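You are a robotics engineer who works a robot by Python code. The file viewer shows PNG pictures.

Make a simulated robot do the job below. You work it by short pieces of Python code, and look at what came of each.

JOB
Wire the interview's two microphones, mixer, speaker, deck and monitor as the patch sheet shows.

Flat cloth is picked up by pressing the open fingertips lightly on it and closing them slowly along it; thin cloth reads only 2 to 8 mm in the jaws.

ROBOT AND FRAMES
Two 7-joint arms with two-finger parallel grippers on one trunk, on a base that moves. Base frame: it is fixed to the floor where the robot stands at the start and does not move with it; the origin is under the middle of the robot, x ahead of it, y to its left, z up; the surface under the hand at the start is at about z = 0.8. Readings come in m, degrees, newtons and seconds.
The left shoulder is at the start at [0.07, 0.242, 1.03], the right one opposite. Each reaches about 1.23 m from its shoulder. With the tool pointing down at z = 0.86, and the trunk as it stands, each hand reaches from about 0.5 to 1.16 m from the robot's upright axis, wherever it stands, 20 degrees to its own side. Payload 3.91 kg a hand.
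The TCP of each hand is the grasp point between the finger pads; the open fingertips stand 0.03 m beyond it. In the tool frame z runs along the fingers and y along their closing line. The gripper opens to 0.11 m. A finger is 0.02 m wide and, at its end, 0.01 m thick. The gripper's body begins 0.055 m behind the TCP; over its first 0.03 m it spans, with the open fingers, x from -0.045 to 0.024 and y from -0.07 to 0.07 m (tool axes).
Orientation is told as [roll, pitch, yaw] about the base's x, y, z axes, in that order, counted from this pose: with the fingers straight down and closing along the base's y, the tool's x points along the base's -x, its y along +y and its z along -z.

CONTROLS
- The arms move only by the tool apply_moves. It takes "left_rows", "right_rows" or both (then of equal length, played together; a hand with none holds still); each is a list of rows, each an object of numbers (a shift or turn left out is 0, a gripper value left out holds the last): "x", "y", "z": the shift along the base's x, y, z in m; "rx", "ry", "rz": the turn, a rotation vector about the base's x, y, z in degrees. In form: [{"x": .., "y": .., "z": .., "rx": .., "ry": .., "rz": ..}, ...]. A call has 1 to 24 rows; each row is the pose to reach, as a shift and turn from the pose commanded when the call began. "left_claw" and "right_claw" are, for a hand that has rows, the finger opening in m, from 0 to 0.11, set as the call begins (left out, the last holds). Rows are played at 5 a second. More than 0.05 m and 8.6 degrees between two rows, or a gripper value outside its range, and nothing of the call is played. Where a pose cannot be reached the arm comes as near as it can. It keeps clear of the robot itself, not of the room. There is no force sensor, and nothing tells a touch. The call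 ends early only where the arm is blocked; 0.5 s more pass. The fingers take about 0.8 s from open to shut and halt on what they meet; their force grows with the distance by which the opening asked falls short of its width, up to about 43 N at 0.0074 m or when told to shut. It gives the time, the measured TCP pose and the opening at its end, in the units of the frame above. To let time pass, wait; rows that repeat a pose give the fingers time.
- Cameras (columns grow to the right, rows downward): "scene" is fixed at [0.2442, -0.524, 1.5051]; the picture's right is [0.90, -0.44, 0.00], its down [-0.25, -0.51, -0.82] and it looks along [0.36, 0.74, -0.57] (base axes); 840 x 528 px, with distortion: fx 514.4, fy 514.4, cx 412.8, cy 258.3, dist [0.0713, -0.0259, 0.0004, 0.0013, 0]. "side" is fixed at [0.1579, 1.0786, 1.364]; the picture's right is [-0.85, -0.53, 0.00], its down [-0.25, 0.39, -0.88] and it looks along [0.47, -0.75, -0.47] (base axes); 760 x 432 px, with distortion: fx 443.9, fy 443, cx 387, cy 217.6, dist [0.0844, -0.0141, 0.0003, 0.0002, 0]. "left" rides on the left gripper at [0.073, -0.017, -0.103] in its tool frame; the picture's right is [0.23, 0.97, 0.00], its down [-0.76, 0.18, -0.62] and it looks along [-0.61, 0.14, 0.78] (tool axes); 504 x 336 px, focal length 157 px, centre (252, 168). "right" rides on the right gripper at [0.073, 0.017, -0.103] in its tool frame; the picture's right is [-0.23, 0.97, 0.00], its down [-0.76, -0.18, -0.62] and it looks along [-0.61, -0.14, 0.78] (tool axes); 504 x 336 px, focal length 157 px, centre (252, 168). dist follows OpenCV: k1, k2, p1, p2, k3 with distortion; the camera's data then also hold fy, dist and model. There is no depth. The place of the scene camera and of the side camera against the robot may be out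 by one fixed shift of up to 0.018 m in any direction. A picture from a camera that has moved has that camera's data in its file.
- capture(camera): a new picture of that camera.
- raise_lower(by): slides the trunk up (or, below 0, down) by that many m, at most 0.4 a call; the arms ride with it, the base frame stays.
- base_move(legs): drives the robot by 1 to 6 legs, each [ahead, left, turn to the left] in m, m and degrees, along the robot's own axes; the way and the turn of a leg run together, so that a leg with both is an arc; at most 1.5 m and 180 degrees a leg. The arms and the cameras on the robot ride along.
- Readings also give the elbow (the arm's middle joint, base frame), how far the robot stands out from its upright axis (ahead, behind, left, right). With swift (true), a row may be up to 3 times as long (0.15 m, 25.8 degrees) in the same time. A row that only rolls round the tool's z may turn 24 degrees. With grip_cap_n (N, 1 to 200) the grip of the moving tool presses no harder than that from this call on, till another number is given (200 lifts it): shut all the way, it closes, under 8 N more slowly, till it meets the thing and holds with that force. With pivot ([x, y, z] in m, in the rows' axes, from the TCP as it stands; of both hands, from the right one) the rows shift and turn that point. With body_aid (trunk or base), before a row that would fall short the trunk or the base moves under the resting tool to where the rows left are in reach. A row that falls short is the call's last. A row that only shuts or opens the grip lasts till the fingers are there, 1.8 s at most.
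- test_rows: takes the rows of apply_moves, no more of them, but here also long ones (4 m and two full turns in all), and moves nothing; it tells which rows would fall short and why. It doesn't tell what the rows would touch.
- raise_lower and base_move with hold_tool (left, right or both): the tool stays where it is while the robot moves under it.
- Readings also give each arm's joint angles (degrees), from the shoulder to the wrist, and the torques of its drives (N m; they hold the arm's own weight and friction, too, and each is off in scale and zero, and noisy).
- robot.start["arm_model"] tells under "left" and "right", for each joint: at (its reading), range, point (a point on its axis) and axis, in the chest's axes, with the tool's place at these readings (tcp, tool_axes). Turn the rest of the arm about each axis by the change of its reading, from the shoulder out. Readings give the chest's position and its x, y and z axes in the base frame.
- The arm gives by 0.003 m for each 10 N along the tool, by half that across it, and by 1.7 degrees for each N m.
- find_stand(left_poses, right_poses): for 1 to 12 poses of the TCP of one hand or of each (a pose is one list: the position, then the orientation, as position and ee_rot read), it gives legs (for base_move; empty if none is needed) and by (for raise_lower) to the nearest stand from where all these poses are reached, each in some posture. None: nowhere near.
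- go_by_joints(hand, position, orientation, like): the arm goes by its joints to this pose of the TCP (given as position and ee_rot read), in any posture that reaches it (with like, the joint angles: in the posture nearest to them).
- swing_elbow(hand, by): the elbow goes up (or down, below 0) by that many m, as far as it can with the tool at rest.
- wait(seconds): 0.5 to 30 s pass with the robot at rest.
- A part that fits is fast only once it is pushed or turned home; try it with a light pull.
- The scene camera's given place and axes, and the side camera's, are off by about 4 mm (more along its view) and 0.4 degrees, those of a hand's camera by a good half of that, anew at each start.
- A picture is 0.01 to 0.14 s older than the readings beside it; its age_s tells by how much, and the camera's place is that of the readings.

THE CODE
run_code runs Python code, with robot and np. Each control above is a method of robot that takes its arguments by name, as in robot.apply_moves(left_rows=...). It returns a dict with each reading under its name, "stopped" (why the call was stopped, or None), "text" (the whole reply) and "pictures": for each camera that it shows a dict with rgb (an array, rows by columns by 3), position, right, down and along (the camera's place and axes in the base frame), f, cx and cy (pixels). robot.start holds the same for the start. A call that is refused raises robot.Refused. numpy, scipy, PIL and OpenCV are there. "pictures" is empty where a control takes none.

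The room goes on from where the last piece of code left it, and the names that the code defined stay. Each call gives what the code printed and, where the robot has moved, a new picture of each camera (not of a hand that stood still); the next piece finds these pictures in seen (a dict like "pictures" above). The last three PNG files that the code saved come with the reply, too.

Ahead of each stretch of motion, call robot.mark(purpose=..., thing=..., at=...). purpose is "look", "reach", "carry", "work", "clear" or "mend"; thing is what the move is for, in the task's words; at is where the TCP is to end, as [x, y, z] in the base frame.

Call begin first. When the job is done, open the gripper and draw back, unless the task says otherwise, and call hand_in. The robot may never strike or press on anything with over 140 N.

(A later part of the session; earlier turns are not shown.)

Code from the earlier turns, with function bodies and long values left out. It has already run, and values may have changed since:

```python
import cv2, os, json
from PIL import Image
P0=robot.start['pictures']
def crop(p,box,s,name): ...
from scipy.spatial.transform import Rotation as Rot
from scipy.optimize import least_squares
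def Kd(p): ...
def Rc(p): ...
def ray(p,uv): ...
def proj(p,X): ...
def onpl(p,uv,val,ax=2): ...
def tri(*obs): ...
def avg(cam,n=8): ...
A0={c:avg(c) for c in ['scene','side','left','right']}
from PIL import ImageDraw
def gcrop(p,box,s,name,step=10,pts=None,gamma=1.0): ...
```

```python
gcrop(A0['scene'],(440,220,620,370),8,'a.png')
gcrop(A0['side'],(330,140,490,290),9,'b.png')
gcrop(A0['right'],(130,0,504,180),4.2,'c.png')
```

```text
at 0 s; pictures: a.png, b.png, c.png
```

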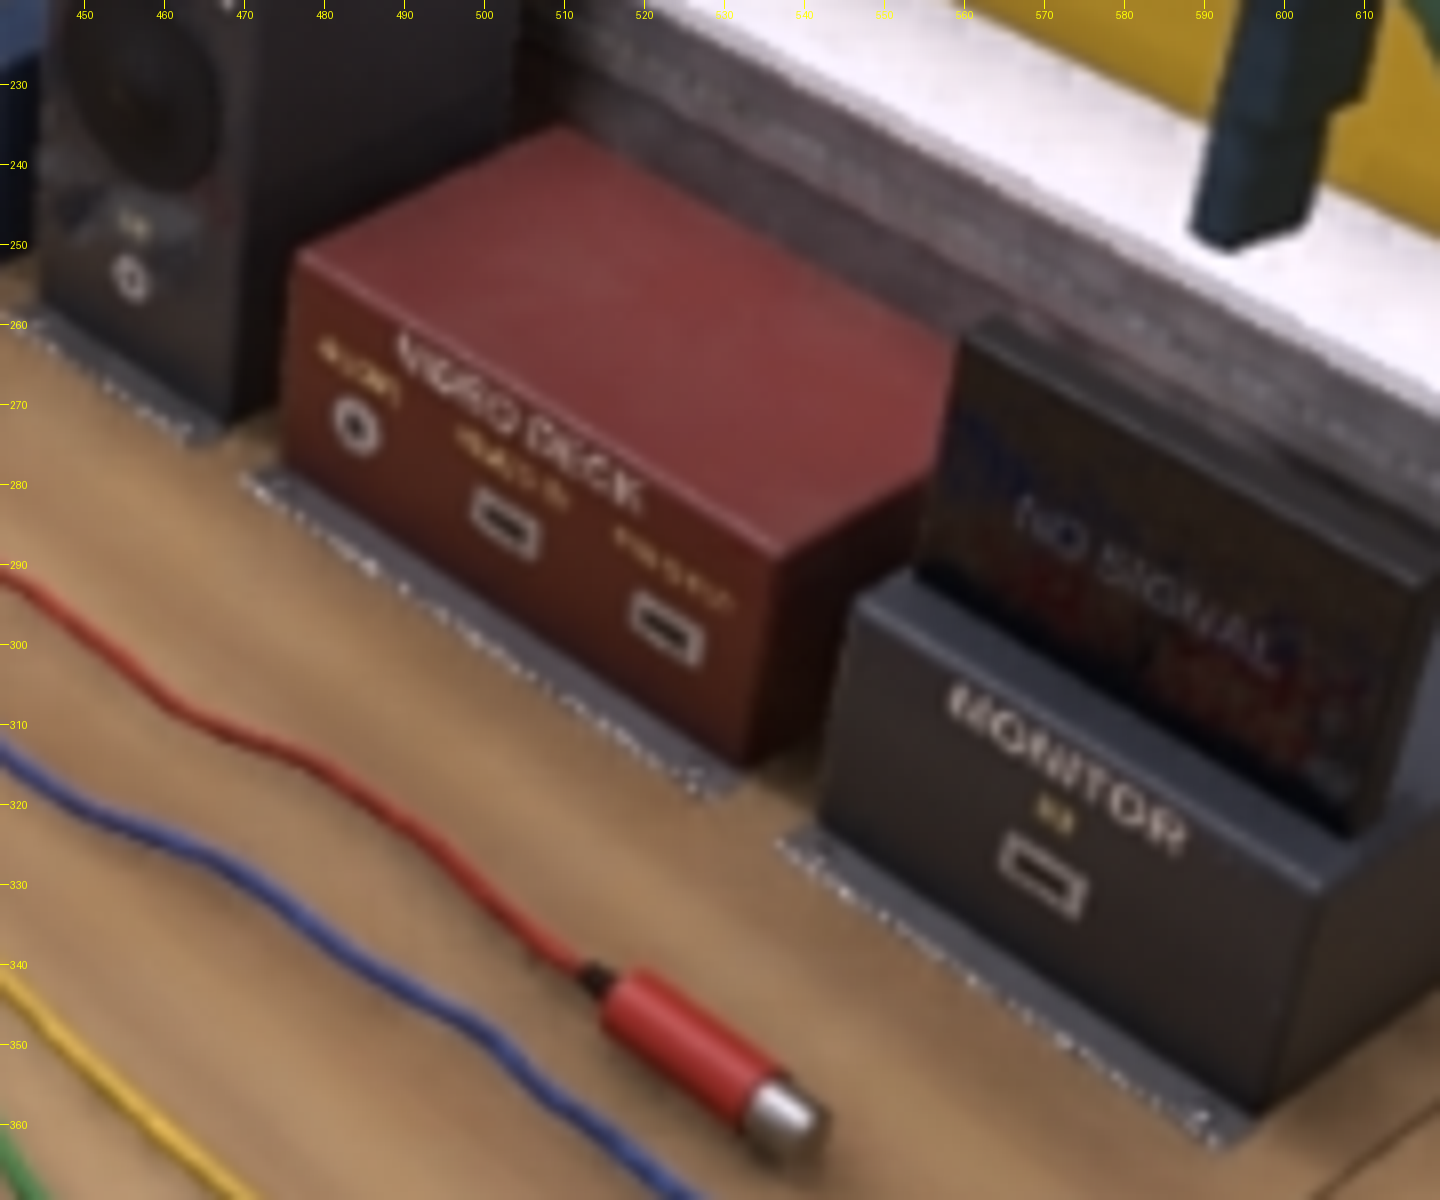

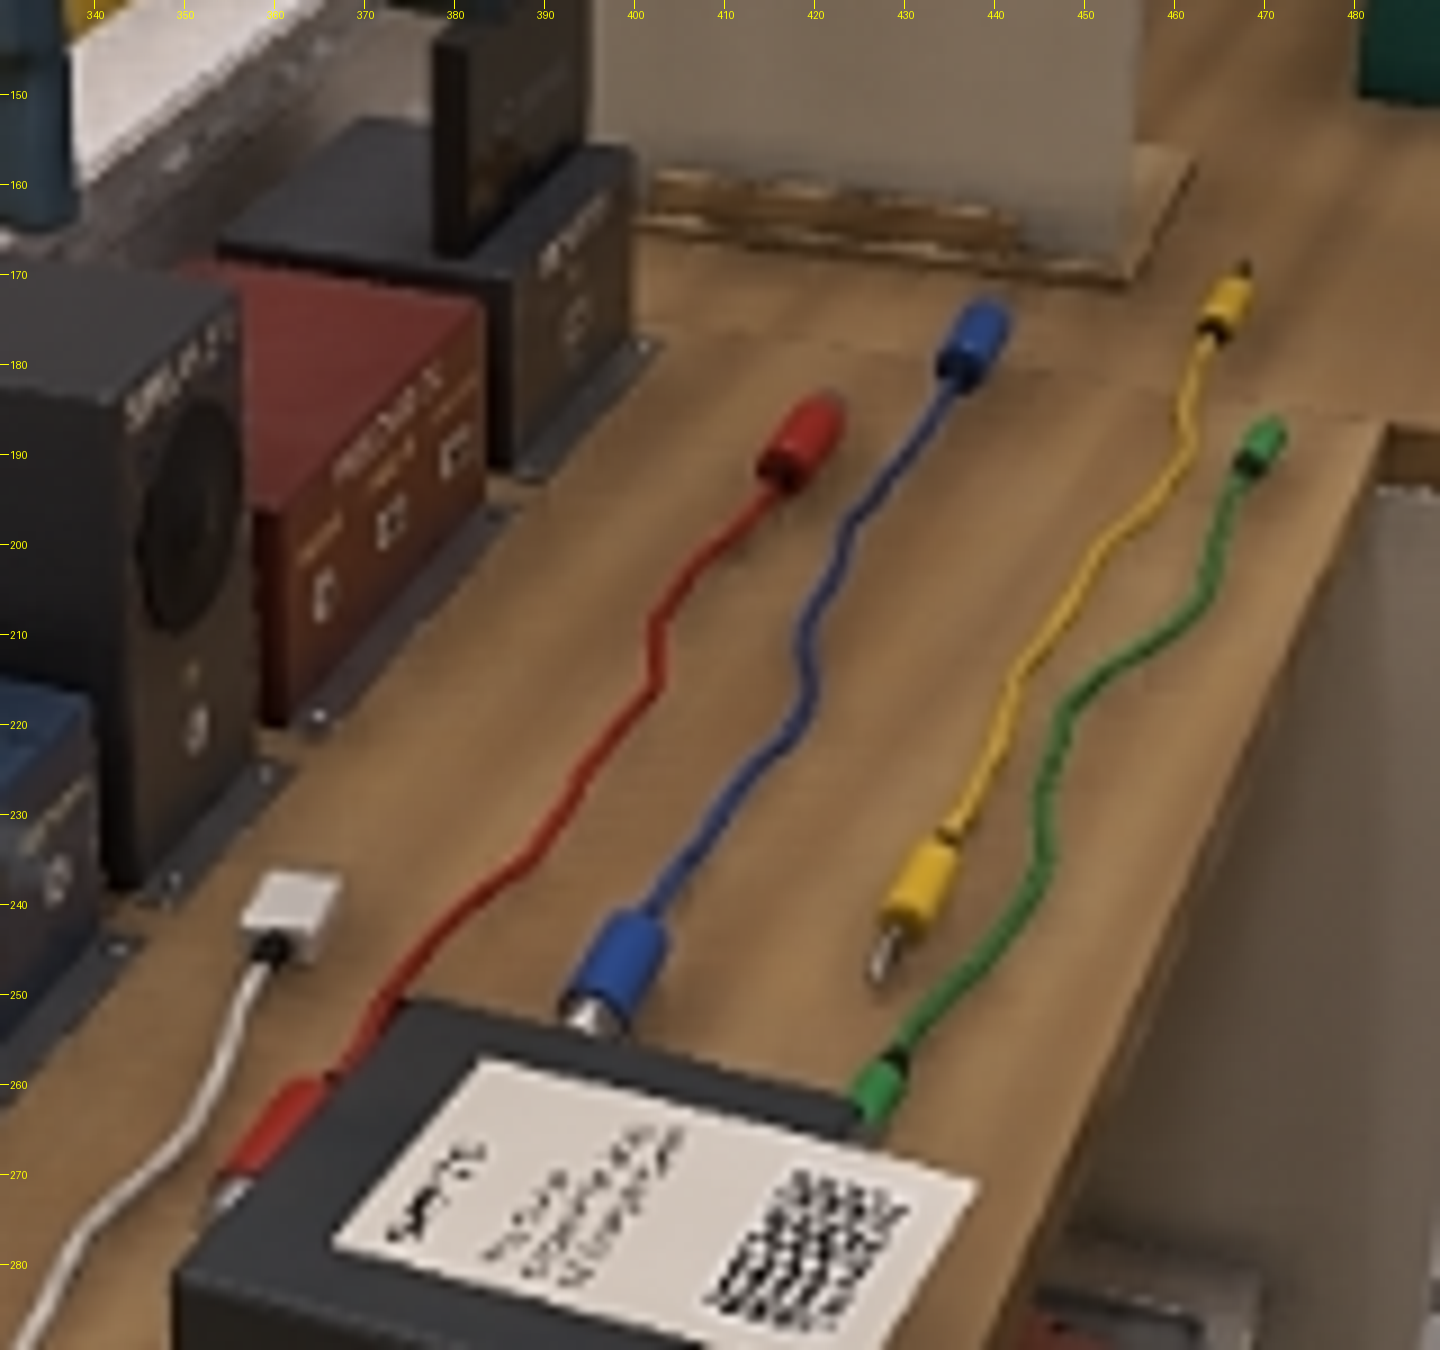

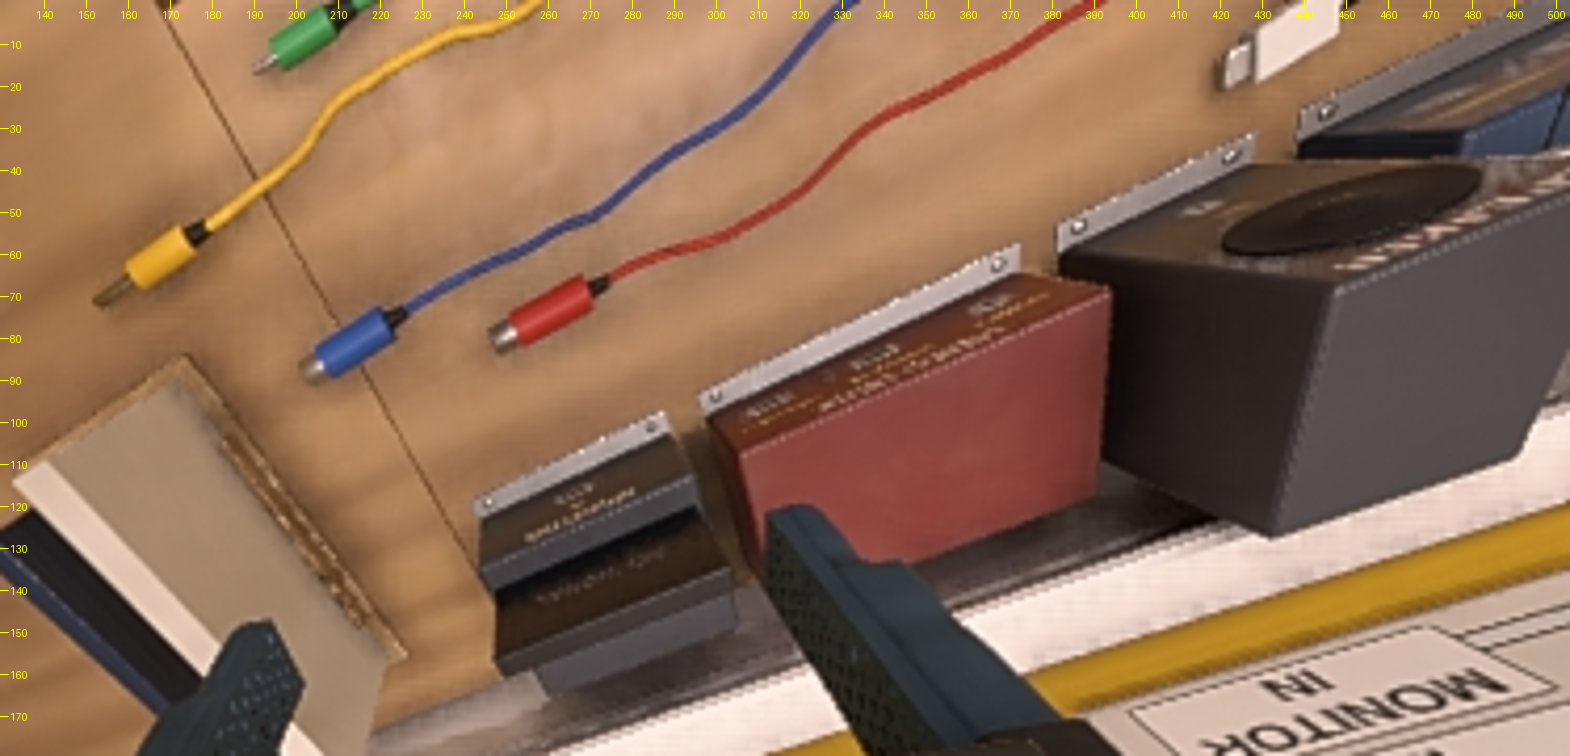

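```python
def cp(box,s,d): return {k:np.array([box[0]+v[0]/s-.5,box[1]+v[1]/s-.5]) for k,v in d.items()}
OB={c:{} for c in A0}
OB['scene'].update(cp((320,150),9,dict(HOST=(182,255),GUEST=(356,370),MIC1=(519,478),MIC2=(613,541),LINE=(711,604),AUX=(805,665),MAIN=(902,730),PHONES=(1005,797),SPK=(1227,943),
   k1=(683,268),k2=(773,322),k3=(868,377),k4=(967,435),k5=(1070,496),f1=(563,317),f2=(663,368),f3=(768,420),f4=(841,489),f5=(956,546),f6=(1074,606),wR=(975,998),prA=(283,690),prB=(148,567))))
OB['scene'].update(cp((440,220),8,dict(AUDIO=(357,425),VIN=(505,522),VOUT=(667,628),MON=(1043,876),rRb=(597,978),dkA=(298,256),dkB=(778,553))))
OB['side'].update(cp((190,200),7,dict(HOST=(189,1163),GUEST=(465,866),MIC1=(659,658),MIC2=(751,559),LINE=(832,472),AUX=(901,398),MAIN=(964,329),PHONES=(1024,264),SPK=(1133,147),
   k1=(448,458),k2=(541,376),k3=(627,301),k4=(706,232),k5=(780,167),f1=(588,497),f2=(664,409),f3=(735,328),f4=(836,265),f5=(893,195),f6=(947,131),wL=(656,1251),wR=(1207,282))))
OB['side'].update(cp((330,140),9,dict(AUDIO=(324,595),VIN=(391,521),VOUT=(455,452),MON=(577,320),rRb=(783,480),bRb=(958,378),yRb=(1213,328),gRb=(1251,464),yLb=(950,836),gLb=(896,1058),prA=(481,1057),prB=(332,1247),prC=(981,1184),dkA=(275,511),dkB=(482,301))))
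OB['left'].update(cp((0,0),4.5,dict(HOST=(1388,635),GUEST=(1245,634),MIC1=(1120,632),MIC2=(1051,631),LINE=(984,630),AUX=(921,629),SPK=(668,626),AUDIO=(538,624),VIN=(453,623),VOUT=(378,622),MON=(202,619),
   k1=(1115,746),k2=(1052,745),k3=(988,744),k4=(925,744),k5=(861,743),f1=(1116,691),f2=(1049,695),f3=(984,699),f4=(914,688),f5=(848,692),wL=(1372,484),wR=(722,550),prA=(881,396),prB=(1034,409),prC=(842,89),yLb=(448,270),gLb=(643,238),rRb=(208,478))))
OB['right'].update(cp((130,0),4.2,dict(SPK=(1200,208),AUDIO=(990,305),VIN=(876,357),VOUT=(770,406),MON=(575,494),rRb=(599,286),bRb=(397,316),yRb=(196,234),gRb=(341,13),dkA=(1110,288),dkB=(741,455))))
OB['scene'].update(cp((320,220),4,dict(bRb=(906,658),yRb=(928,869),gRb=(664,734),yLb=(315,359),gLb=(171,268))))
names=sorted({k for c in OB for k in OB[c]})
X0={}
for n in names:
    o=[(A0[c],OB[c][n]) for c in OB if n in OB[c]]
    X0[n],r=tri(*o); print(n,X0[n],r)
```

```text
AUDIO [0.7712 0.207  0.8395] [array([-1.8,  4.8]), array([ 1.9, -0.2]), array([-0.2,  2.1]), array([4. , 2.1])]
AUX [0.7166 0.4674 0.842 ] [array([-2. ,  2.7]), array([ 1.7, -1.3]), array([1.1, 3.1])]
GUEST [0.6702 0.6869 0.8408] [array([-1.6,  2.8]), array([ 2.3, -1.8]), array([1.2, 3.2])]
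HOST [0.6488 0.785  0.8405] [array([-1.5,  3. ]), array([ 2.7, -2. ]), array([1.3, 3.4])]
LINE [0.7076 0.5096 0.8418] [array([-1.9,  2.7]), array([ 1.8, -1.3]), array([1. , 3.1])]
MAIN [0.7304 0.4294 0.8428] [array([-0.9,  1.2]), array([-1.1, -1.2])]
MIC1 [0.6881 0.6016 0.8413] [array([-1.7,  2.7]), array([ 2. , -1.5]), array([1.1, 3.2])]
MIC2 [0.6978 0.5548 0.8417] [array([-1.7,  2.6]), array([ 1.9, -1.3]), array([1.1, 3.1])]
MON [ 0.817  -0.0117  0.842 ] [array([-2.3,  4.3]), array([ 1.8, -0.4]), array([-0.2,  2. ]), array([2.4, 1.9])]
PHONES [0.7395 0.3868 0.843 ] [array([-0.9,  1.2]), array([-1. , -1.2])]
SPK [0.7525 0.2945 0.8391] [array([-1.5,  4.7]), array([ 2.4, -0.2]), array([0.2, 2.1]), array([5. , 2.3])]
VIN [0.7823 0.1533 0.8407] [array([-1.7,  4.7]), array([ 2.1, -0.6]), array([0.4, 2.1]), array([3.5, 2.1])]
VOUT [0.7944 0.1004 0.8399] [array([-1.9,  4.8]), array([ 1.8, -0.2]), array([-0.5,  2.1]), array([3.3, 2. ])]
bRb [ 0.7103 -0.0847  0.8227] [array([-1.3,  3.5]), array([ 0.9, -1.6]), array([3.1, 2. ])]
dkA [0.7688 0.2351 0.8797] [array([-1.1,  4.2]), array([ 1.6, -0.6]), array([4.9, 4. ])]
dkB [0.8027 0.0733 0.8828] [array([-1.1,  3.9]), array([ 1.3, -0.9]), array([3.3, 3.1])]
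f1 [0.7054 0.6035 0.8887] [array([-1.6,  2.9]), array([ 2. , -1.4]), array([1.1, 3.2])]
f2 [0.7183 0.5614 0.8889] [array([-1.6,  2.9]), array([ 2. , -1.3]), array([1.2, 3.2])]
f3 [0.7311 0.5195 0.8893] [array([-1.8,  2.9]), array([ 1.7, -1.2]), array([1. , 3.2])]
f4 [0.732  0.4748 0.8891] [array([-1.7,  3. ]), array([ 1.5, -1.5]), array([1.2, 3. ])]
f5 [0.7452 0.4328 0.8894] [array([-1.9,  3. ]), array([ 1.5, -1.3]), array([1.1, 3.1])]
f6 [0.7625 0.3944 0.8907] [array([-1. ,  1.5]), array([-1.2, -1.5])]
gLb [0.529  0.312  0.8204] [array([-2.3,  1.6]), array([ 0.6, -1.4]), array([1.5, 3.3])]
gRb [ 0.5985 -0.0721  0.8211] [array([-0.8,  2.8]), array([ 0.3, -1.5]), array([2.9, 1.3])]
k1 [0.7482 0.6123 0.8909] [array([-1.4,  3. ]), array([ 1.9, -1.3]), array([1.1, 3. ])]
k2 [0.7573 0.5696 0.8908] [array([-1.4,  3. ]), array([ 1.9, -1.2]), array([1.1, 3. ])]
k3 [0.7664 0.5265 0.8909] [array([-1.5,  3. ]), array([ 1.8, -1.2]), array([1.1, 3. ])]
k4 [0.7758 0.4839 0.8909] [array([-1.6,  3. ]), array([ 1.6, -1.2]), array([1. , 2.9])]
k5 [0.7847 0.4409 0.8911] [array([-1.7,  2.9]), array([ 1.5, -1. ]), array([1. , 2.9])]
prA [0.5605 0.4515 0.8865] [array([-2.1,  2.1]), array([ 1.5, -1.8]), array([1.6, 3.9])]
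prB [0.5495 0.5265 0.8857] [array([-2.4,  2.5]), array([ 1.2, -2.3]), array([1.2, 4. ])]
prC [0.4462 0.4321 0.8801] [array([ 2.2, -0.3]), array([1.4, 3. ])]
rRb [0.7197 0.0208 0.8208] [array([-1.7,  4.9]), array([ 1.3, -1.2]), array([-0.1,  1.9]), array([3.4, 1.1])]
wL [0.5597 0.736  0.8116] [array([3.7, 1.2]), array([0.3, 2.2])]
wR [0.6984 0.3314 0.8216] [array([-2.3,  2.6]), array([ 1.2, -1.3]), array([1.2, 3. ])]
yLb [0.5668 0.2084 0.8216] [array([-2.4,  1.5]), array([ 0.4, -0.8]), array([1.1, 2.9])]
yRb [ 0.6537 -0.1696  0.8229] [array([-1. ,  2.3]), array([ 0.6, -1.3]), array([2.6, 1.6])]
at 0 s; pictures: none, as the robot has not moved
```

```python
def corr(p,dt,dr):
    # dt base frame shift, dr rotation vector in base frame
    q=dict(p); Rm=Rot.from_rotvec(dr).as_matrix()
    q['position']=np.array(p['position'])+dt
    for k in('right','down','along'): q[k]=Rm@np.array(p[k])
    return q
socks=['HOST','GUEST','MIC1','MIC2','LINE','AUX','MAIN','PHONES','SPK','AUDIO','VIN','VOUT','MON']
cams=['scene','side','left','right']
def unpack(x):
    sh=x[:3]; C={}
    for i,c in enumerate(cams):
        d=x[3+6*i:9+6*i]; C[c]=corr(A0[c],d[:3]+(sh if i<2 else 0),d[3:])
    return C,x[27:].reshape(-1,3)
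def res(x):
    C,X=unpack(x); r=[x[:3]/0.01]
    for i,c in enumerate(cams):
        d=x[3+6*i:9+6*i]; r+= [d[:3]/(0.003 if i<2 else 0.0018),d[3:]/np.radians(0.3 if i<2 else 0.25)]
        idx=[names.index(n) for n in OB[c]]
        r.append(((proj(C[c],X[idx])-np.array([OB[c][n] for n in OB[c]]))/0.3).ravel())
    zs=X[[names.index(n) for n in socks],2]; r.append((zs-zs.mean())/0.0005)
    return np.concatenate(r)
s=least_squares(res,np.r_[np.zeros(27),np.array([X0[n] for n in names]).ravel()],loss='soft_l1')
C0,X=unpack(s.x); XB=dict(zip(names,X))
print(s.x[:3]); 
for i,c in enumerate(cams): print(c,s.x[3+6*i:6+6*i],np.degrees(s.x[6+6*i:9+6*i]), np.std([proj(C0[c],XB[n])-OB[c][n] for n in OB[c]]))
for n in names: print(n,XB[n])
S=np.array([XB[n] for n in socks]); 
pf=np.polyfit(S[:,1],S[:,0],1); print(pf,np.degrees(np.arctan(-pf[0])),S[:,0]-np.polyval(pf,S[:,1]))
def topview(p,z,name,xr=(0.25,1.0),yr=(-0.45,1.0),res_=0.001):
    xs=np.arange(xr[1],xr[0],-res_); ys=np.arange(yr[1],yr[0],-res_)
    G=np.stack(list(np.meshgrid(xs,ys,indexing='ij'))+[np.full((len(xs),len(ys)),z)],-1)
    uv=proj(p,G.reshape(-1,3)).reshape(len(xs),len(ys),2).astype(np.float32)
    uv[((G-p['position'])@np.array(p['along']))<0.01]=-10
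    im=Image.fromarray(cv2.remap(p['rgb'],uv[...,0],uv[...,1],cv2.INTER_CUBIC)); d=ImageDraw.Draw(im)
    st=0.1 if res_>0.0006 else 0.02
    for x in np.arange(np.ceil(xr[0]/st)*st,xr[1],st):
        d.text((2,(xr[1]-x)/res_),'%.2f'%x,fill=(255,255,0))
        for y in np.arange(np.ceil(yr[0]/st)*st,yr[1],st):
            a,b=(yr[1]-y)/res_,(xr[1]-x)/res_; d.ellipse([a-1.5,b-1.5,a+1.5,b+1.5],fill=(0,255,255))
    for y in np.arange(np.ceil(yr[0]/st)*st,yr[1],st): d.text(((yr[1]-y)/res_,2),'%.2f'%y,fill=(255,255,0))
    if name: im.save(name)
    return im
topview(C0['scene'],0.805,'a.png',xr=(0.1,1.0),yr=(-0.45,1.2)); topview(C0['side'],0.805,'b.png',xr=(0.1,1.0),yr=(-0.6,1.0)); topview(C0['left'],0.805,'c.png')
```

```text
[-0.0064 -0.0096 -0.01  ]
scene [ 0.0002 -0.0003 -0.0013] [-0.0365  0.1808  0.2046] 0.1176092112736024
side [-0.0007 -0.0003  0.0006] [ 0.0417 -0.1535  0.0239] 0.16427904210292063
left [ 0.0002  0.0002 -0.0003] [ 0.0859  0.0591 -0.0462] 0.1568904553607953
right [-0.0001 -0.      0.0005] [ 0.281   0.0594 -0.226 ] 0.1617335481667855
AUDIO [0.7679 0.2045 0.8325]
AUX [0.712  0.4627 0.8325]
GUEST [0.6644 0.6829 0.8325]
HOST [0.6428 0.7808 0.8327]
LINE [0.7028 0.5049 0.8325]
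MAIN [0.7213 0.4207 0.8325]
MIC1 [0.6828 0.5974 0.8325]
MIC2 [0.6927 0.5505 0.8326]
MON [ 0.8145 -0.0159  0.8329]
PHONES [0.7305 0.3781 0.8326]
SPK [0.7488 0.2922 0.8325]
VIN [0.7791 0.1507 0.8329]
VOUT [0.7913 0.0973 0.8324]
bRb [ 0.7057 -0.0896  0.8114]
dkA [0.7633 0.2324 0.8722]
dkB [0.7983 0.0702 0.8734]
f1 [0.6998 0.5993 0.8803]
f2 [0.713  0.5571 0.8803]
f3 [0.7259 0.515  0.8805]
f4 [0.727  0.4702 0.88  ]
f5 [0.7405 0.4279 0.8802]
f6 [0.7535 0.3858 0.8803]
gLb [0.5242 0.3047 0.8086]
gRb [ 0.5927 -0.0766  0.8085]
k1 [0.7423 0.608  0.8829]
k2 [0.7516 0.5653 0.8826]
k3 [0.7611 0.5222 0.8824]
k4 [0.7705 0.4794 0.8822]
k5 [0.7797 0.4362 0.8822]
prA [0.5557 0.446  0.8754]
prB [0.5441 0.5222 0.8751]
prC [0.4423 0.4286 0.8732]
rRb [0.7165 0.017  0.8125]
wL [0.5541 0.7334 0.812 ]
wR [0.6942 0.3254 0.8112]
yLb [0.5623 0.2006 0.8099]
yRb [ 0.6483 -0.176   0.8103]
[-0.216   0.8119] 12.191127660201671 [-0.0004  0.0001 -0.     -0.0002 -0.      0.0001  0.0003  0.0003  0.0001  0.0002 -0.0002  0.0004 -0.0008]
at 0 s; pictures: a.png, b.png, c.png
```

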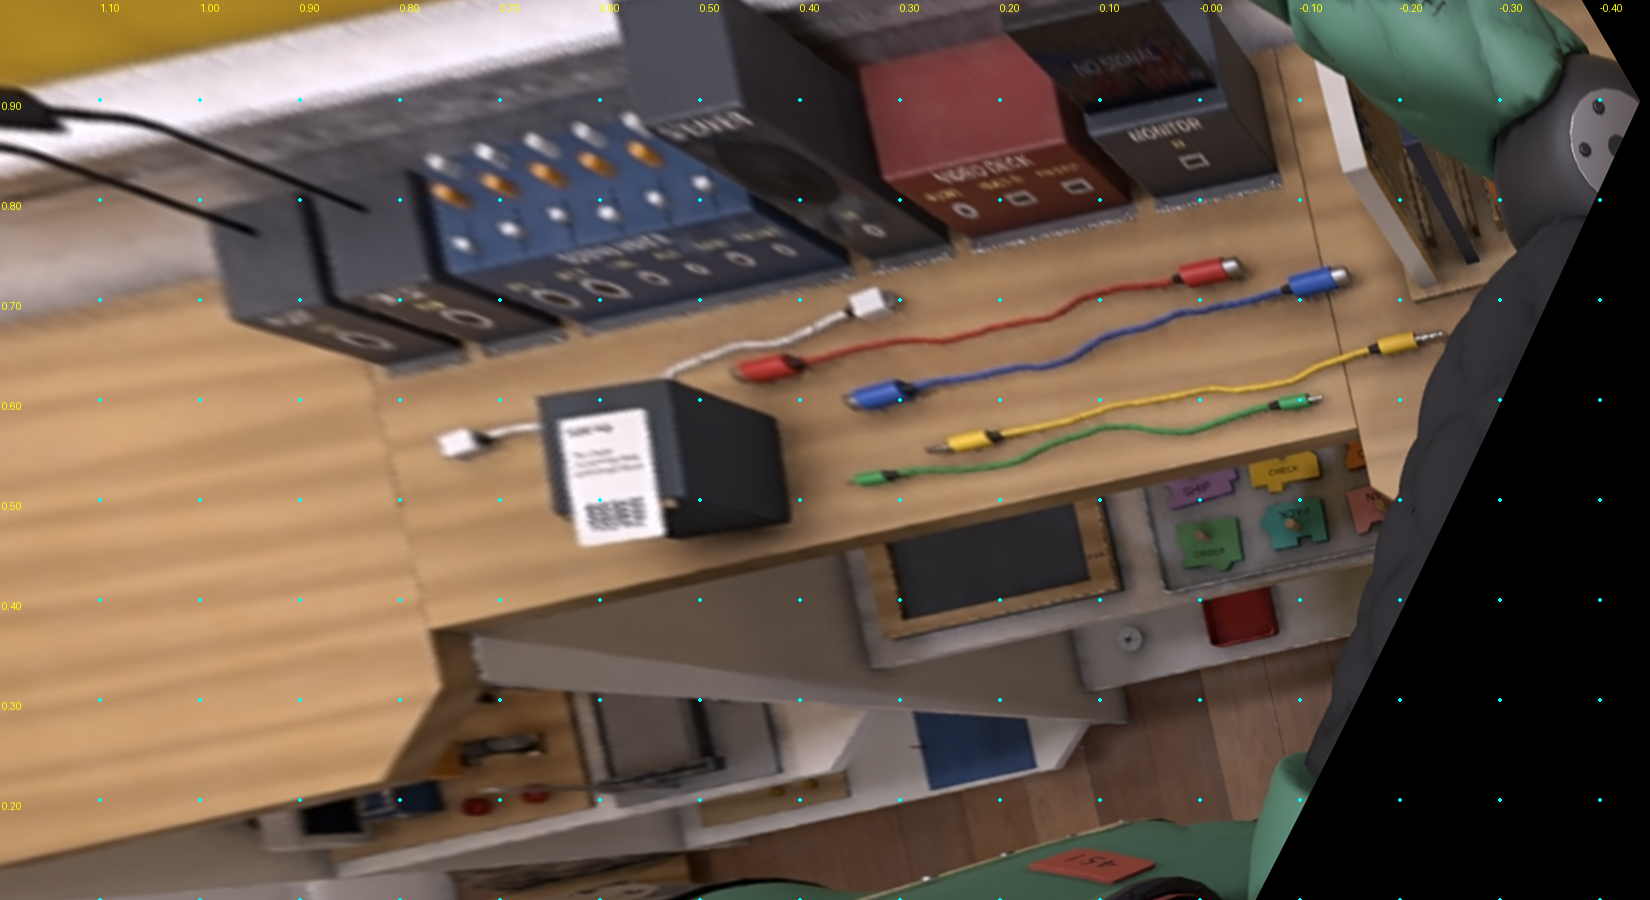

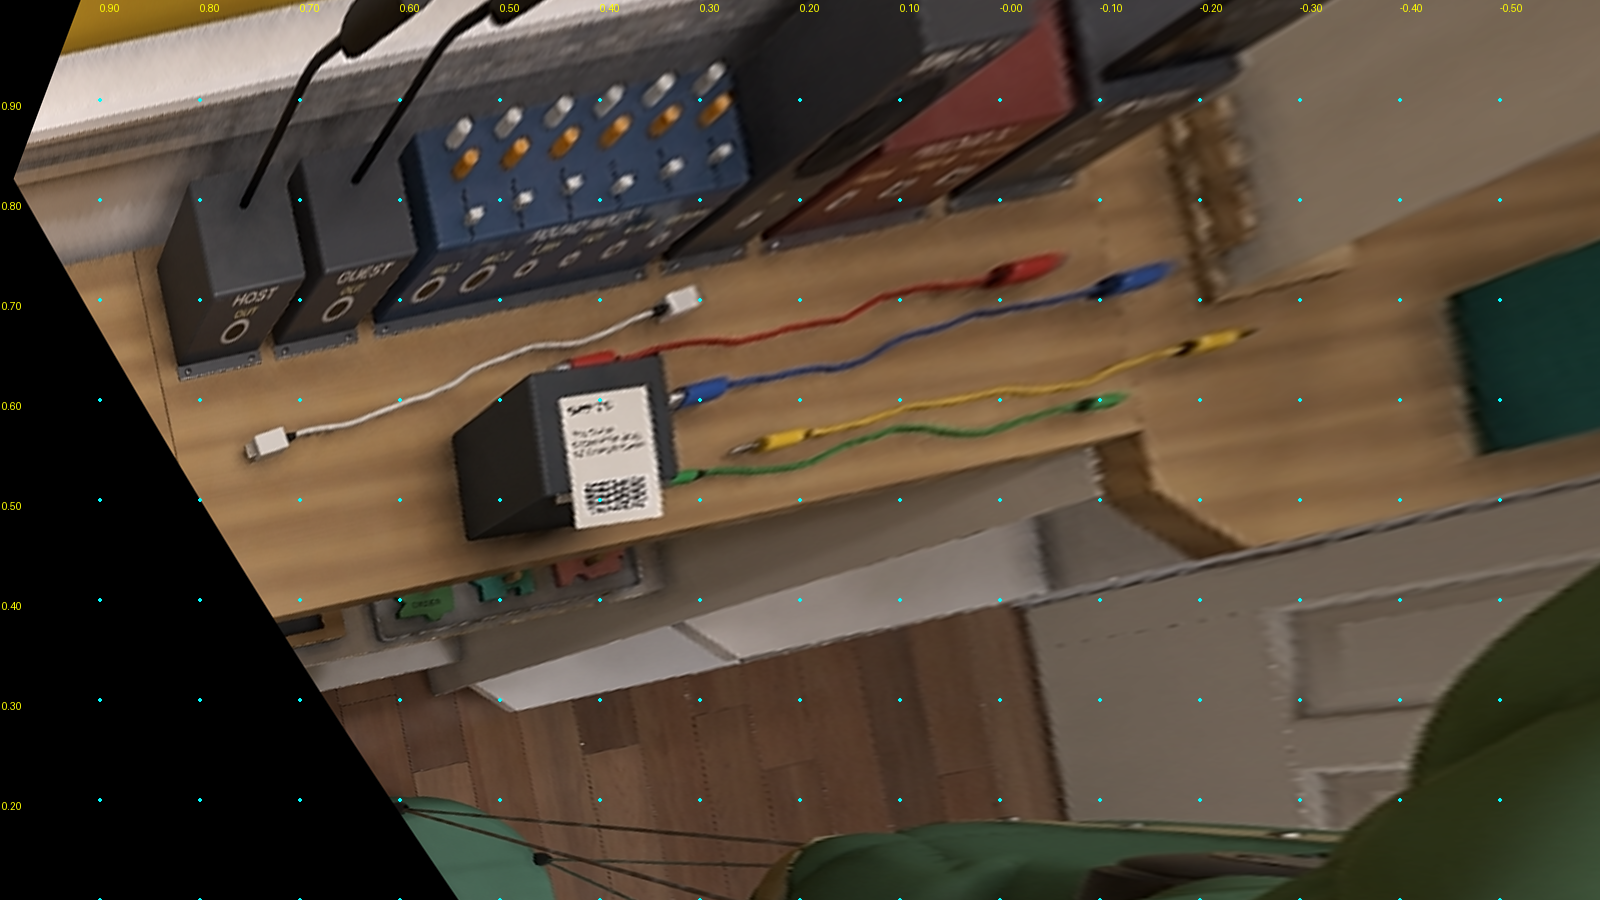

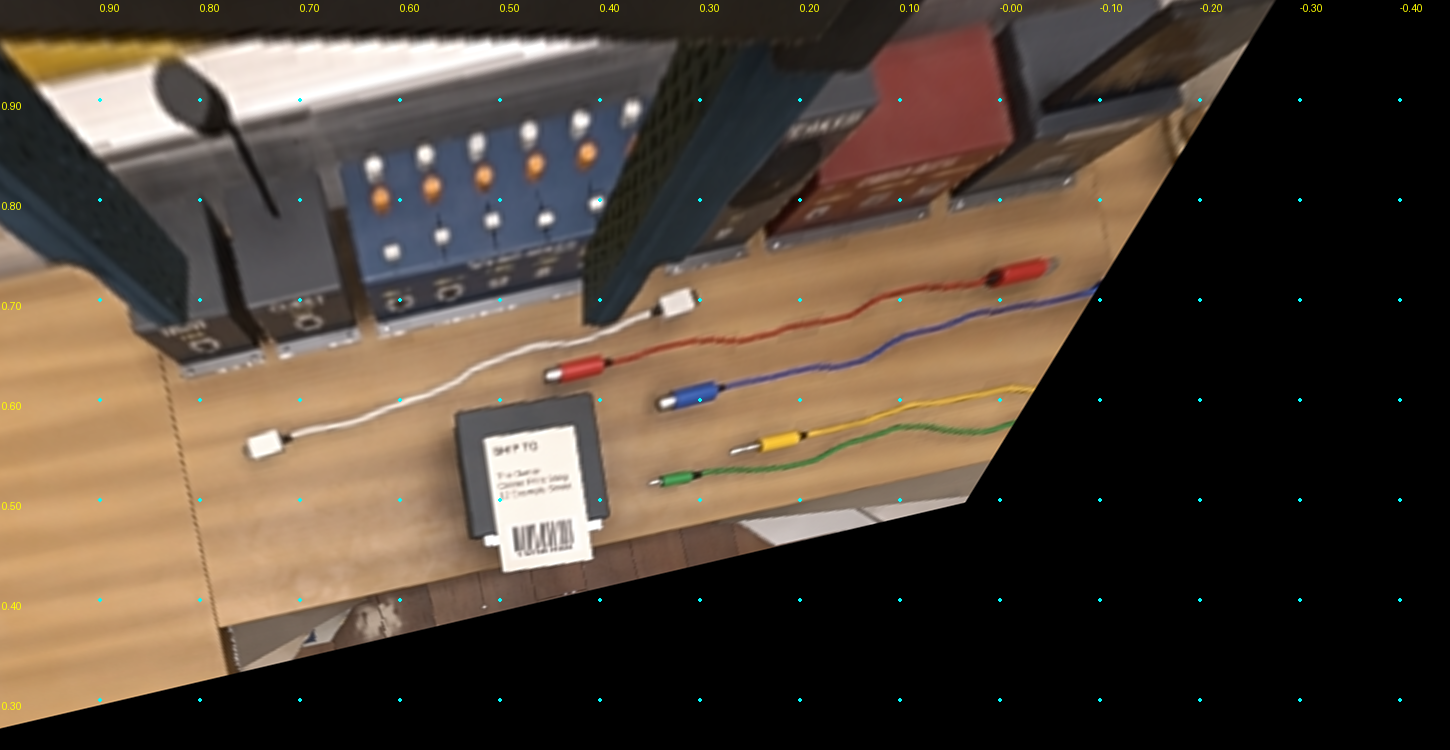

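```python
gcrop(A0['side'],(290,0,450,180),7,'a.png',gamma=0.6)
gcrop(A0['scene'],(240,0,400,170),8,'b.png',gamma=0.6)
gcrop(A0['scene'],(490,90,650,270),7,'c.png',gamma=0.6)
```

```text
at 0 s; pictures: a.png, b.png, c.png
```

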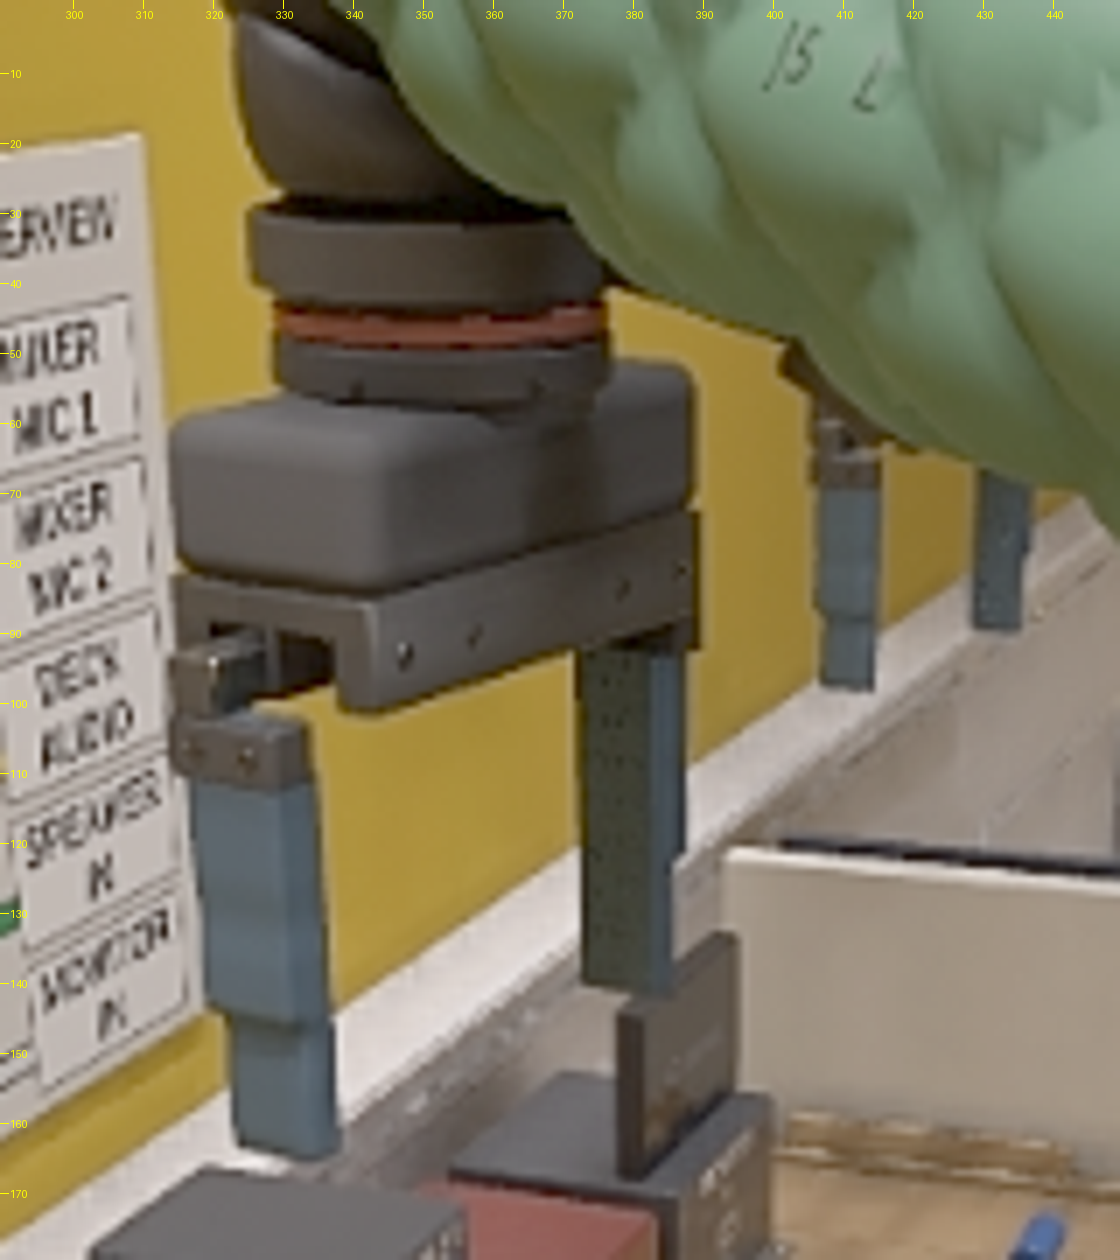

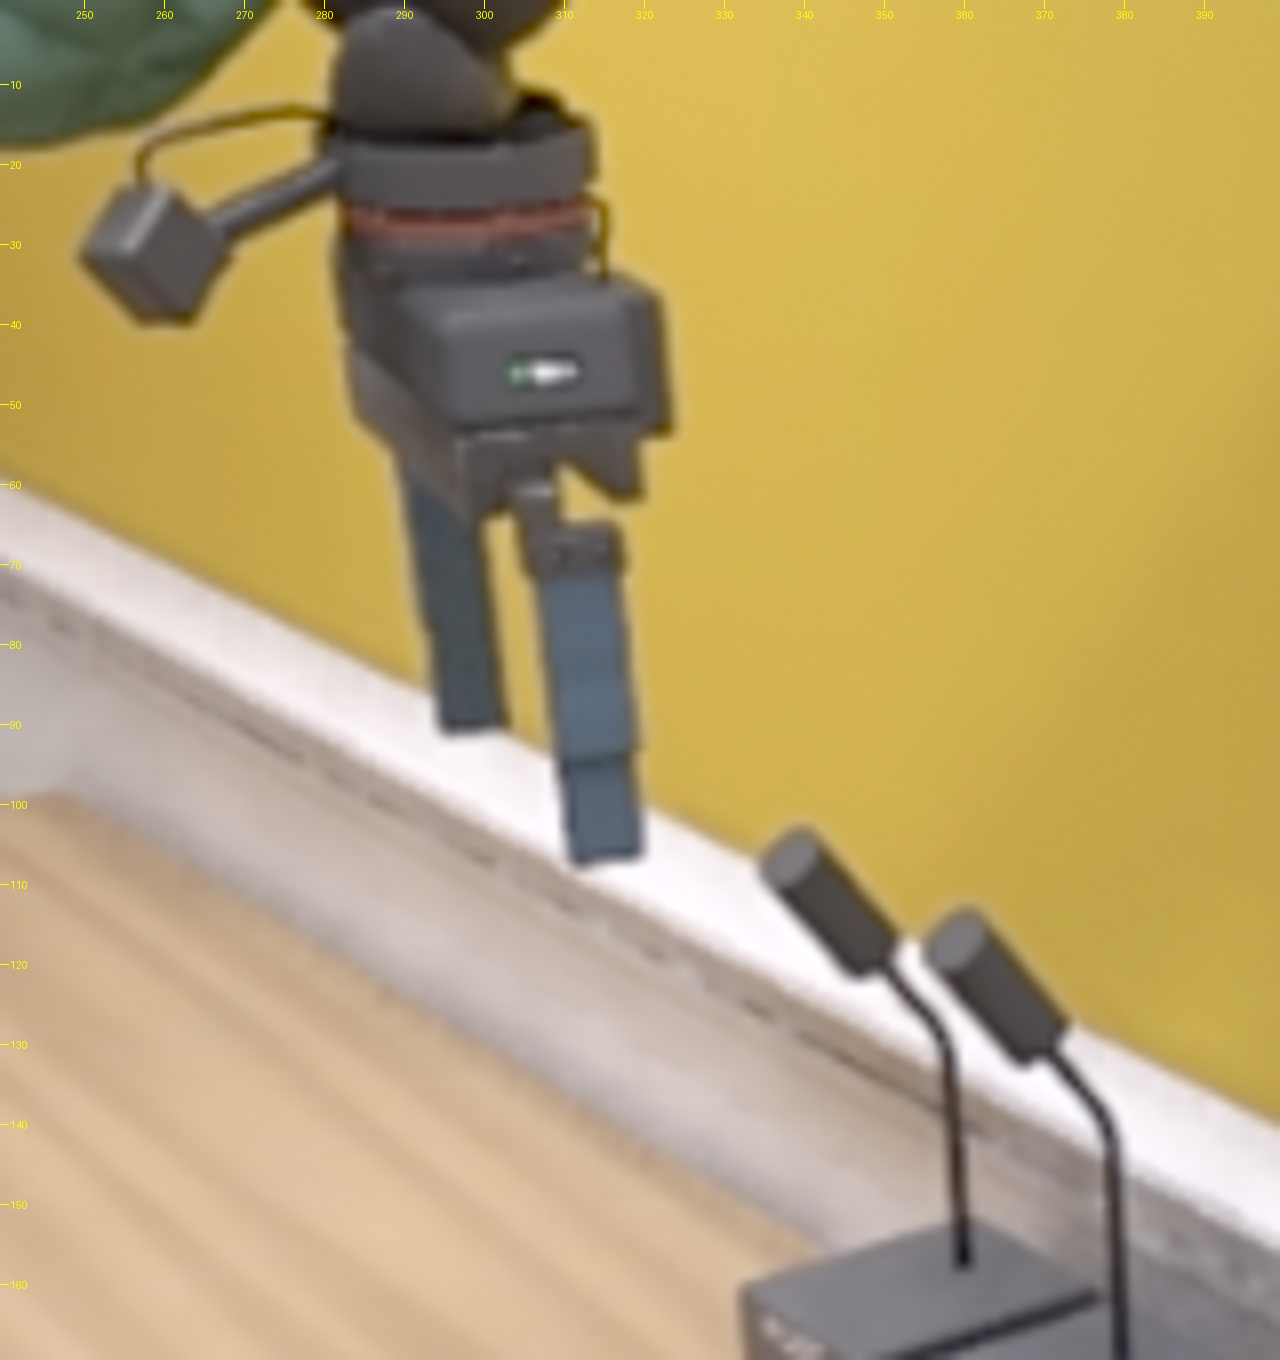

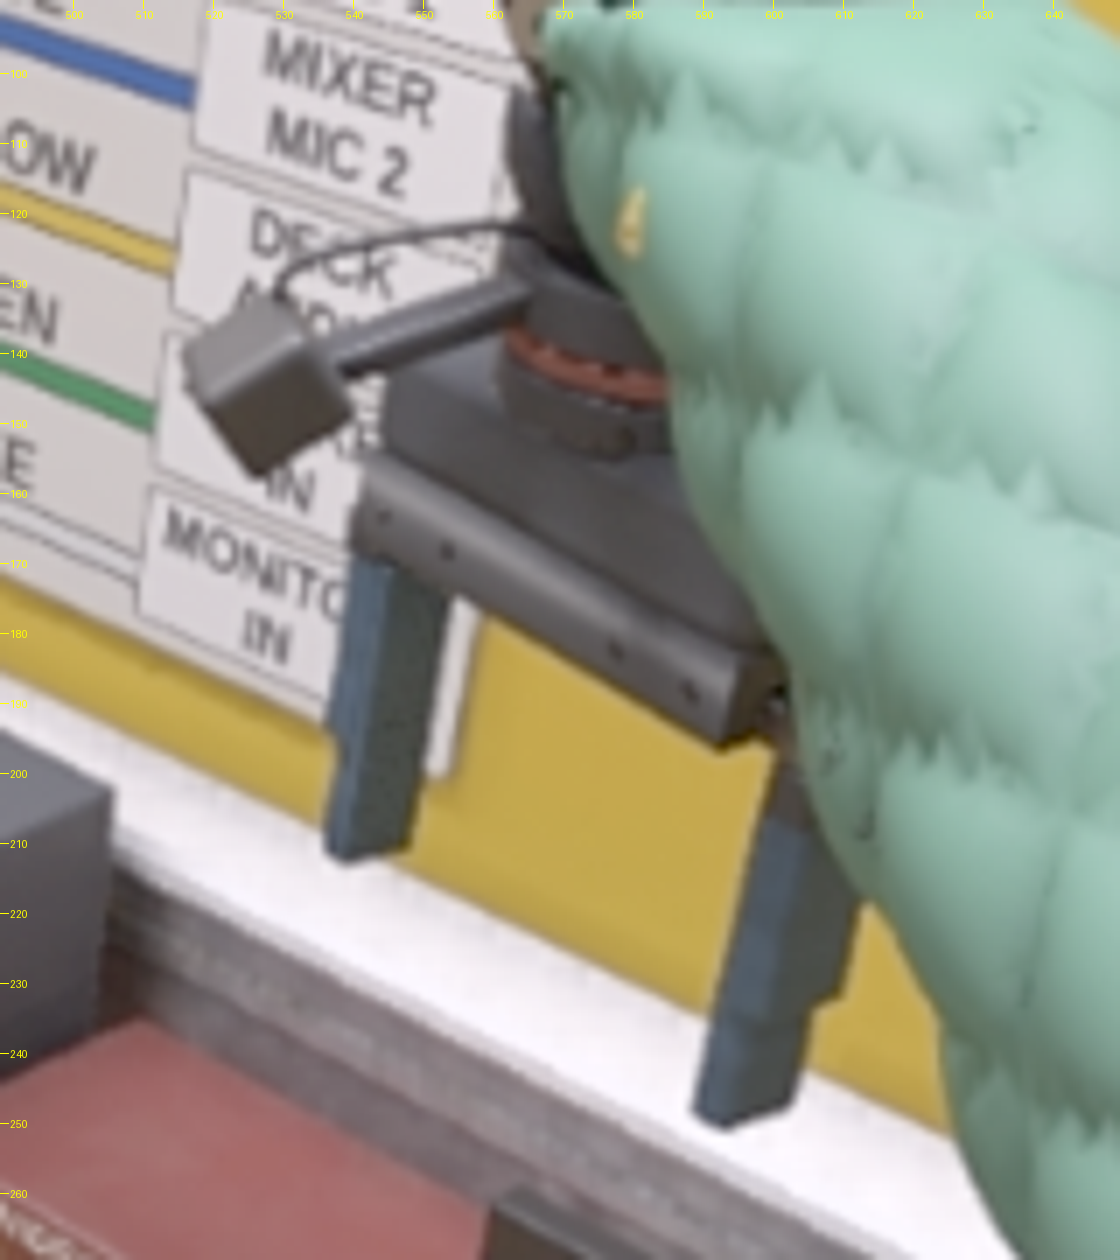

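```python
TH=np.radians(12.19); NV=np.array([np.cos(TH),np.sin(TH),0]); WV=np.array([-np.sin(TH),np.cos(TH),0]); ZV=np.array([0,0,1.])
A_0=float(np.mean(S@NV))
def toD(X): X=np.array(X); return np.stack([X@NV-A_0,X@WV,X[...,2]],-1)
def frD(D): D=np.array(D,float); return (D[...,0:1]+A_0)*NV+D[...,1:2]*WV+D[...,2:3]*ZV
print(A_0)
for n in socks: print(n,toD(XB[n]))
RT0=np.diag([-1.,1,-1])
def Rtool(rpy): return Rot.from_euler('xyz',rpy,degrees=True).as_matrix()@RT0
def onA(p,uv,a=0):
    o,v=ray(p,uv); return toD(o+v*(A_0+a-o@NV)/(v@NV))
def q(box,s,x,y): return np.array([box[0]+x/s-.5,box[1]+y/s-.5])
sc,sd,lf,rt=[C0[c] for c in cams]
print('host head',toD(tri((sc,q((240,0),8,790,855)),(sd,q((120,10),3.5,212,848)))[0]))
print('guest head',toD(tri((sc,q((240,0),8,955,935)),(sd,q((190,200),7,280,128)))[0]))
for nm,(x,y) in dict(spkTL=(1146,482),spkTR=(1378,607),spkBR=(1338,1106),spkBL=(1122,962),mixTR=(1080,703),mixBR=(1070,925),mixTL=(466,325),hostTL=(112,100),hostTR=(248,190),guestTL=(272,208),guestTR=(431,305)).items(): print(nm,onA(sc,q((320,150),9,x,y)))
for nm,(x,y) in dict(monTL=(858,603),monTR=(1320,888),monBR=(1265,1115),monBL=(818,822),dkBR=(748,768),dkBL=(278,460)).items(): print(nm,onA(sc,q((440,220),8,x,y)))
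print('screen BL',toD(tri((sc,q((440,220),8,912,575)),(sd,q((330,140),9,468,255)))[0]),'TL',toD(tri((sc,q((440,220),8,962,340)),(sd,q((330,140),9,466,42)))[0]))
for nm,(x,y) in dict(a=(812,188),b=(1086,212),c=(1074,465),d=(850,446)).items(): print('printer',toD(onpl(lf,q((0,0),4.5,x,y),0.874)))
print('printer bottom', toD(onpl(sc,q((320,150),9,426,930),0.802)),toD(onpl(sc,q((320,150),9,70,1062),0.802)))
# screws for the table height
print('screw',toD(tri((sd,q((330,140),9,319,716)),(rt,q((130,0),4.2,999,264)),(lf,q((0,0),4.5,587,596)))[0]))
print('edge',toD(onpl(lf,(100,24.8),0.802)),toD(onpl(lf,(300,28.7),0.802)))
# gripper, left, in tool frame
Rl=Rtool(robot.start['left_ee_rot']); pl=np.array(robot.start['left_position'])
def tl(X): return Rl.T@(X-pl)
def ontool(p,uv,ax,val,R,t):
    o,v=ray(p,uv); o=R.T@(o-t); v=R.T@v; return o+v*(val-o[ax])/v[ax]
for nm,(x,y) in dict(tipL=(235,1148),tipM=(318,1160),railB=(374,712),railT=(374,600),railFarT=(172,578),houseT=(172,428)).items():
    print(nm,ontool(sd,q((290,0),7,x,y),1,0.065 if nm[0]=='t' else 0.055,Rl,pl))
for nm,(x,y) in dict(railA=(468,518),railB=(645,498),house=(675,432),houseT=(660,290),tipA=(572,868),tipB=(645,858)).items():
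    print(nm,ontool(sc,q((240,0),8,x,y),1,-0.065 if nm[0]=='t' else -0.055,Rl,pl))
for nm,(x,y) in dict(camlow=(165,324),camback=(80,255),camc=(158,255)).items(): print(nm,ontool(sc,q((240,0),8,x,y),1,-0.02,Rl,pl))
for uv in [(99,226),(398,253)]: print(ontool(lf,uv,0,0.024,Rl,pl))
gcrop(A0['left'],(0,100,504,336),3,'a.png',gamma=0.6,step=20)
```

```text
0.7935468514868036
HOST [-0.0004  0.6275  0.8327]
GUEST [0.0001 0.5272 0.8325]
MIC1 [-0.      0.4397  0.8325]
MIC2 [-0.0002  0.3918  0.8326]
LINE [-0.      0.3452  0.8325]
AUX [0.0001 0.3019 0.8325]
MAIN [0.0003 0.2589 0.8325]
PHONES [0.0003 0.2154 0.8326]
SPK [0.0001 0.1275 0.8325]
AUDIO [0.0002 0.0378 0.8325]
VIN [-0.0002 -0.0172  0.8329]
VOUT [ 0.0004 -0.072   0.8324]
MON [-0.0007 -0.1875  0.8329]
host head [0.0155 0.6285 1.036 ]
guest head [0.015  0.5276 1.0372]
spkTL [0.     0.165  0.9486]
spkTR [0.     0.0838 0.9504]
spkBR [-0.      0.0849  0.8062]
spkBL [0.     0.1668 0.8056]
mixTR [0.     0.1865 0.8754]
mixBR [-0.      0.1877  0.8062]
mixTL [-0.      0.4637  0.8729]
hostTL [0.     0.6642 0.8735]
hostTR [0.     0.5832 0.872 ]
guestTL [0.     0.5695 0.871 ]
guestTR [0.     0.4821 0.8722]
monTL [ 0.     -0.1255  0.8747]
monTR [ 0.     -0.251   0.8753]
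monBR [ 0.     -0.2527  0.8076]
monBL [ 0.     -0.1256  0.8055]
dkBR [-0.     -0.103   0.8075]
dkBL [0.     0.0651 0.8048]
screen BL [ 0.0164 -0.1279  0.8768] TL [ 0.0164 -0.1294  0.9475]
printer [-0.2386  0.3049  0.874 ]
printer [-0.2323  0.4249  0.874 ]
printer [-0.1236  0.4154  0.874 ]
printer [-0.1314  0.2965  0.874 ]
printer bottom [-0.1315  0.2969  0.802 ] [-0.2362  0.3035  0.802 ]
screw [-0.0067  0.0577  0.803 ]
edge [-0.2643  0.1101  0.802 ] [-0.2653  0.5548  0.802 ]
tipL [-0.0077  0.065   0.0305]
tipM [0.0128 0.065  0.0288]
railB [ 0.0241  0.055  -0.055 ]
railT [ 0.0254  0.055  -0.0744]
railFarT [-0.0205  0.055  -0.0734]
houseT [-0.0176  0.055  -0.0992]
railA [ 0.0234 -0.055  -0.055 ]
railB [-0.0216 -0.055  -0.055 ]
house [-0.031  -0.055  -0.0695]
houseT [-0.0308 -0.055  -0.102 ]
tipA [ 0.0107 -0.065   0.0297]
tipB [-0.0087 -0.065   0.0299]
camlow [ 0.0815 -0.02   -0.0971]
camback [ 0.0984 -0.02   -0.1135]
camc [ 0.0804 -0.02   -0.1122]
[ 0.024  -0.049  -0.0795]
[ 0.024   0.0537 -0.0771]
at 0 s; pictures: a.png
```

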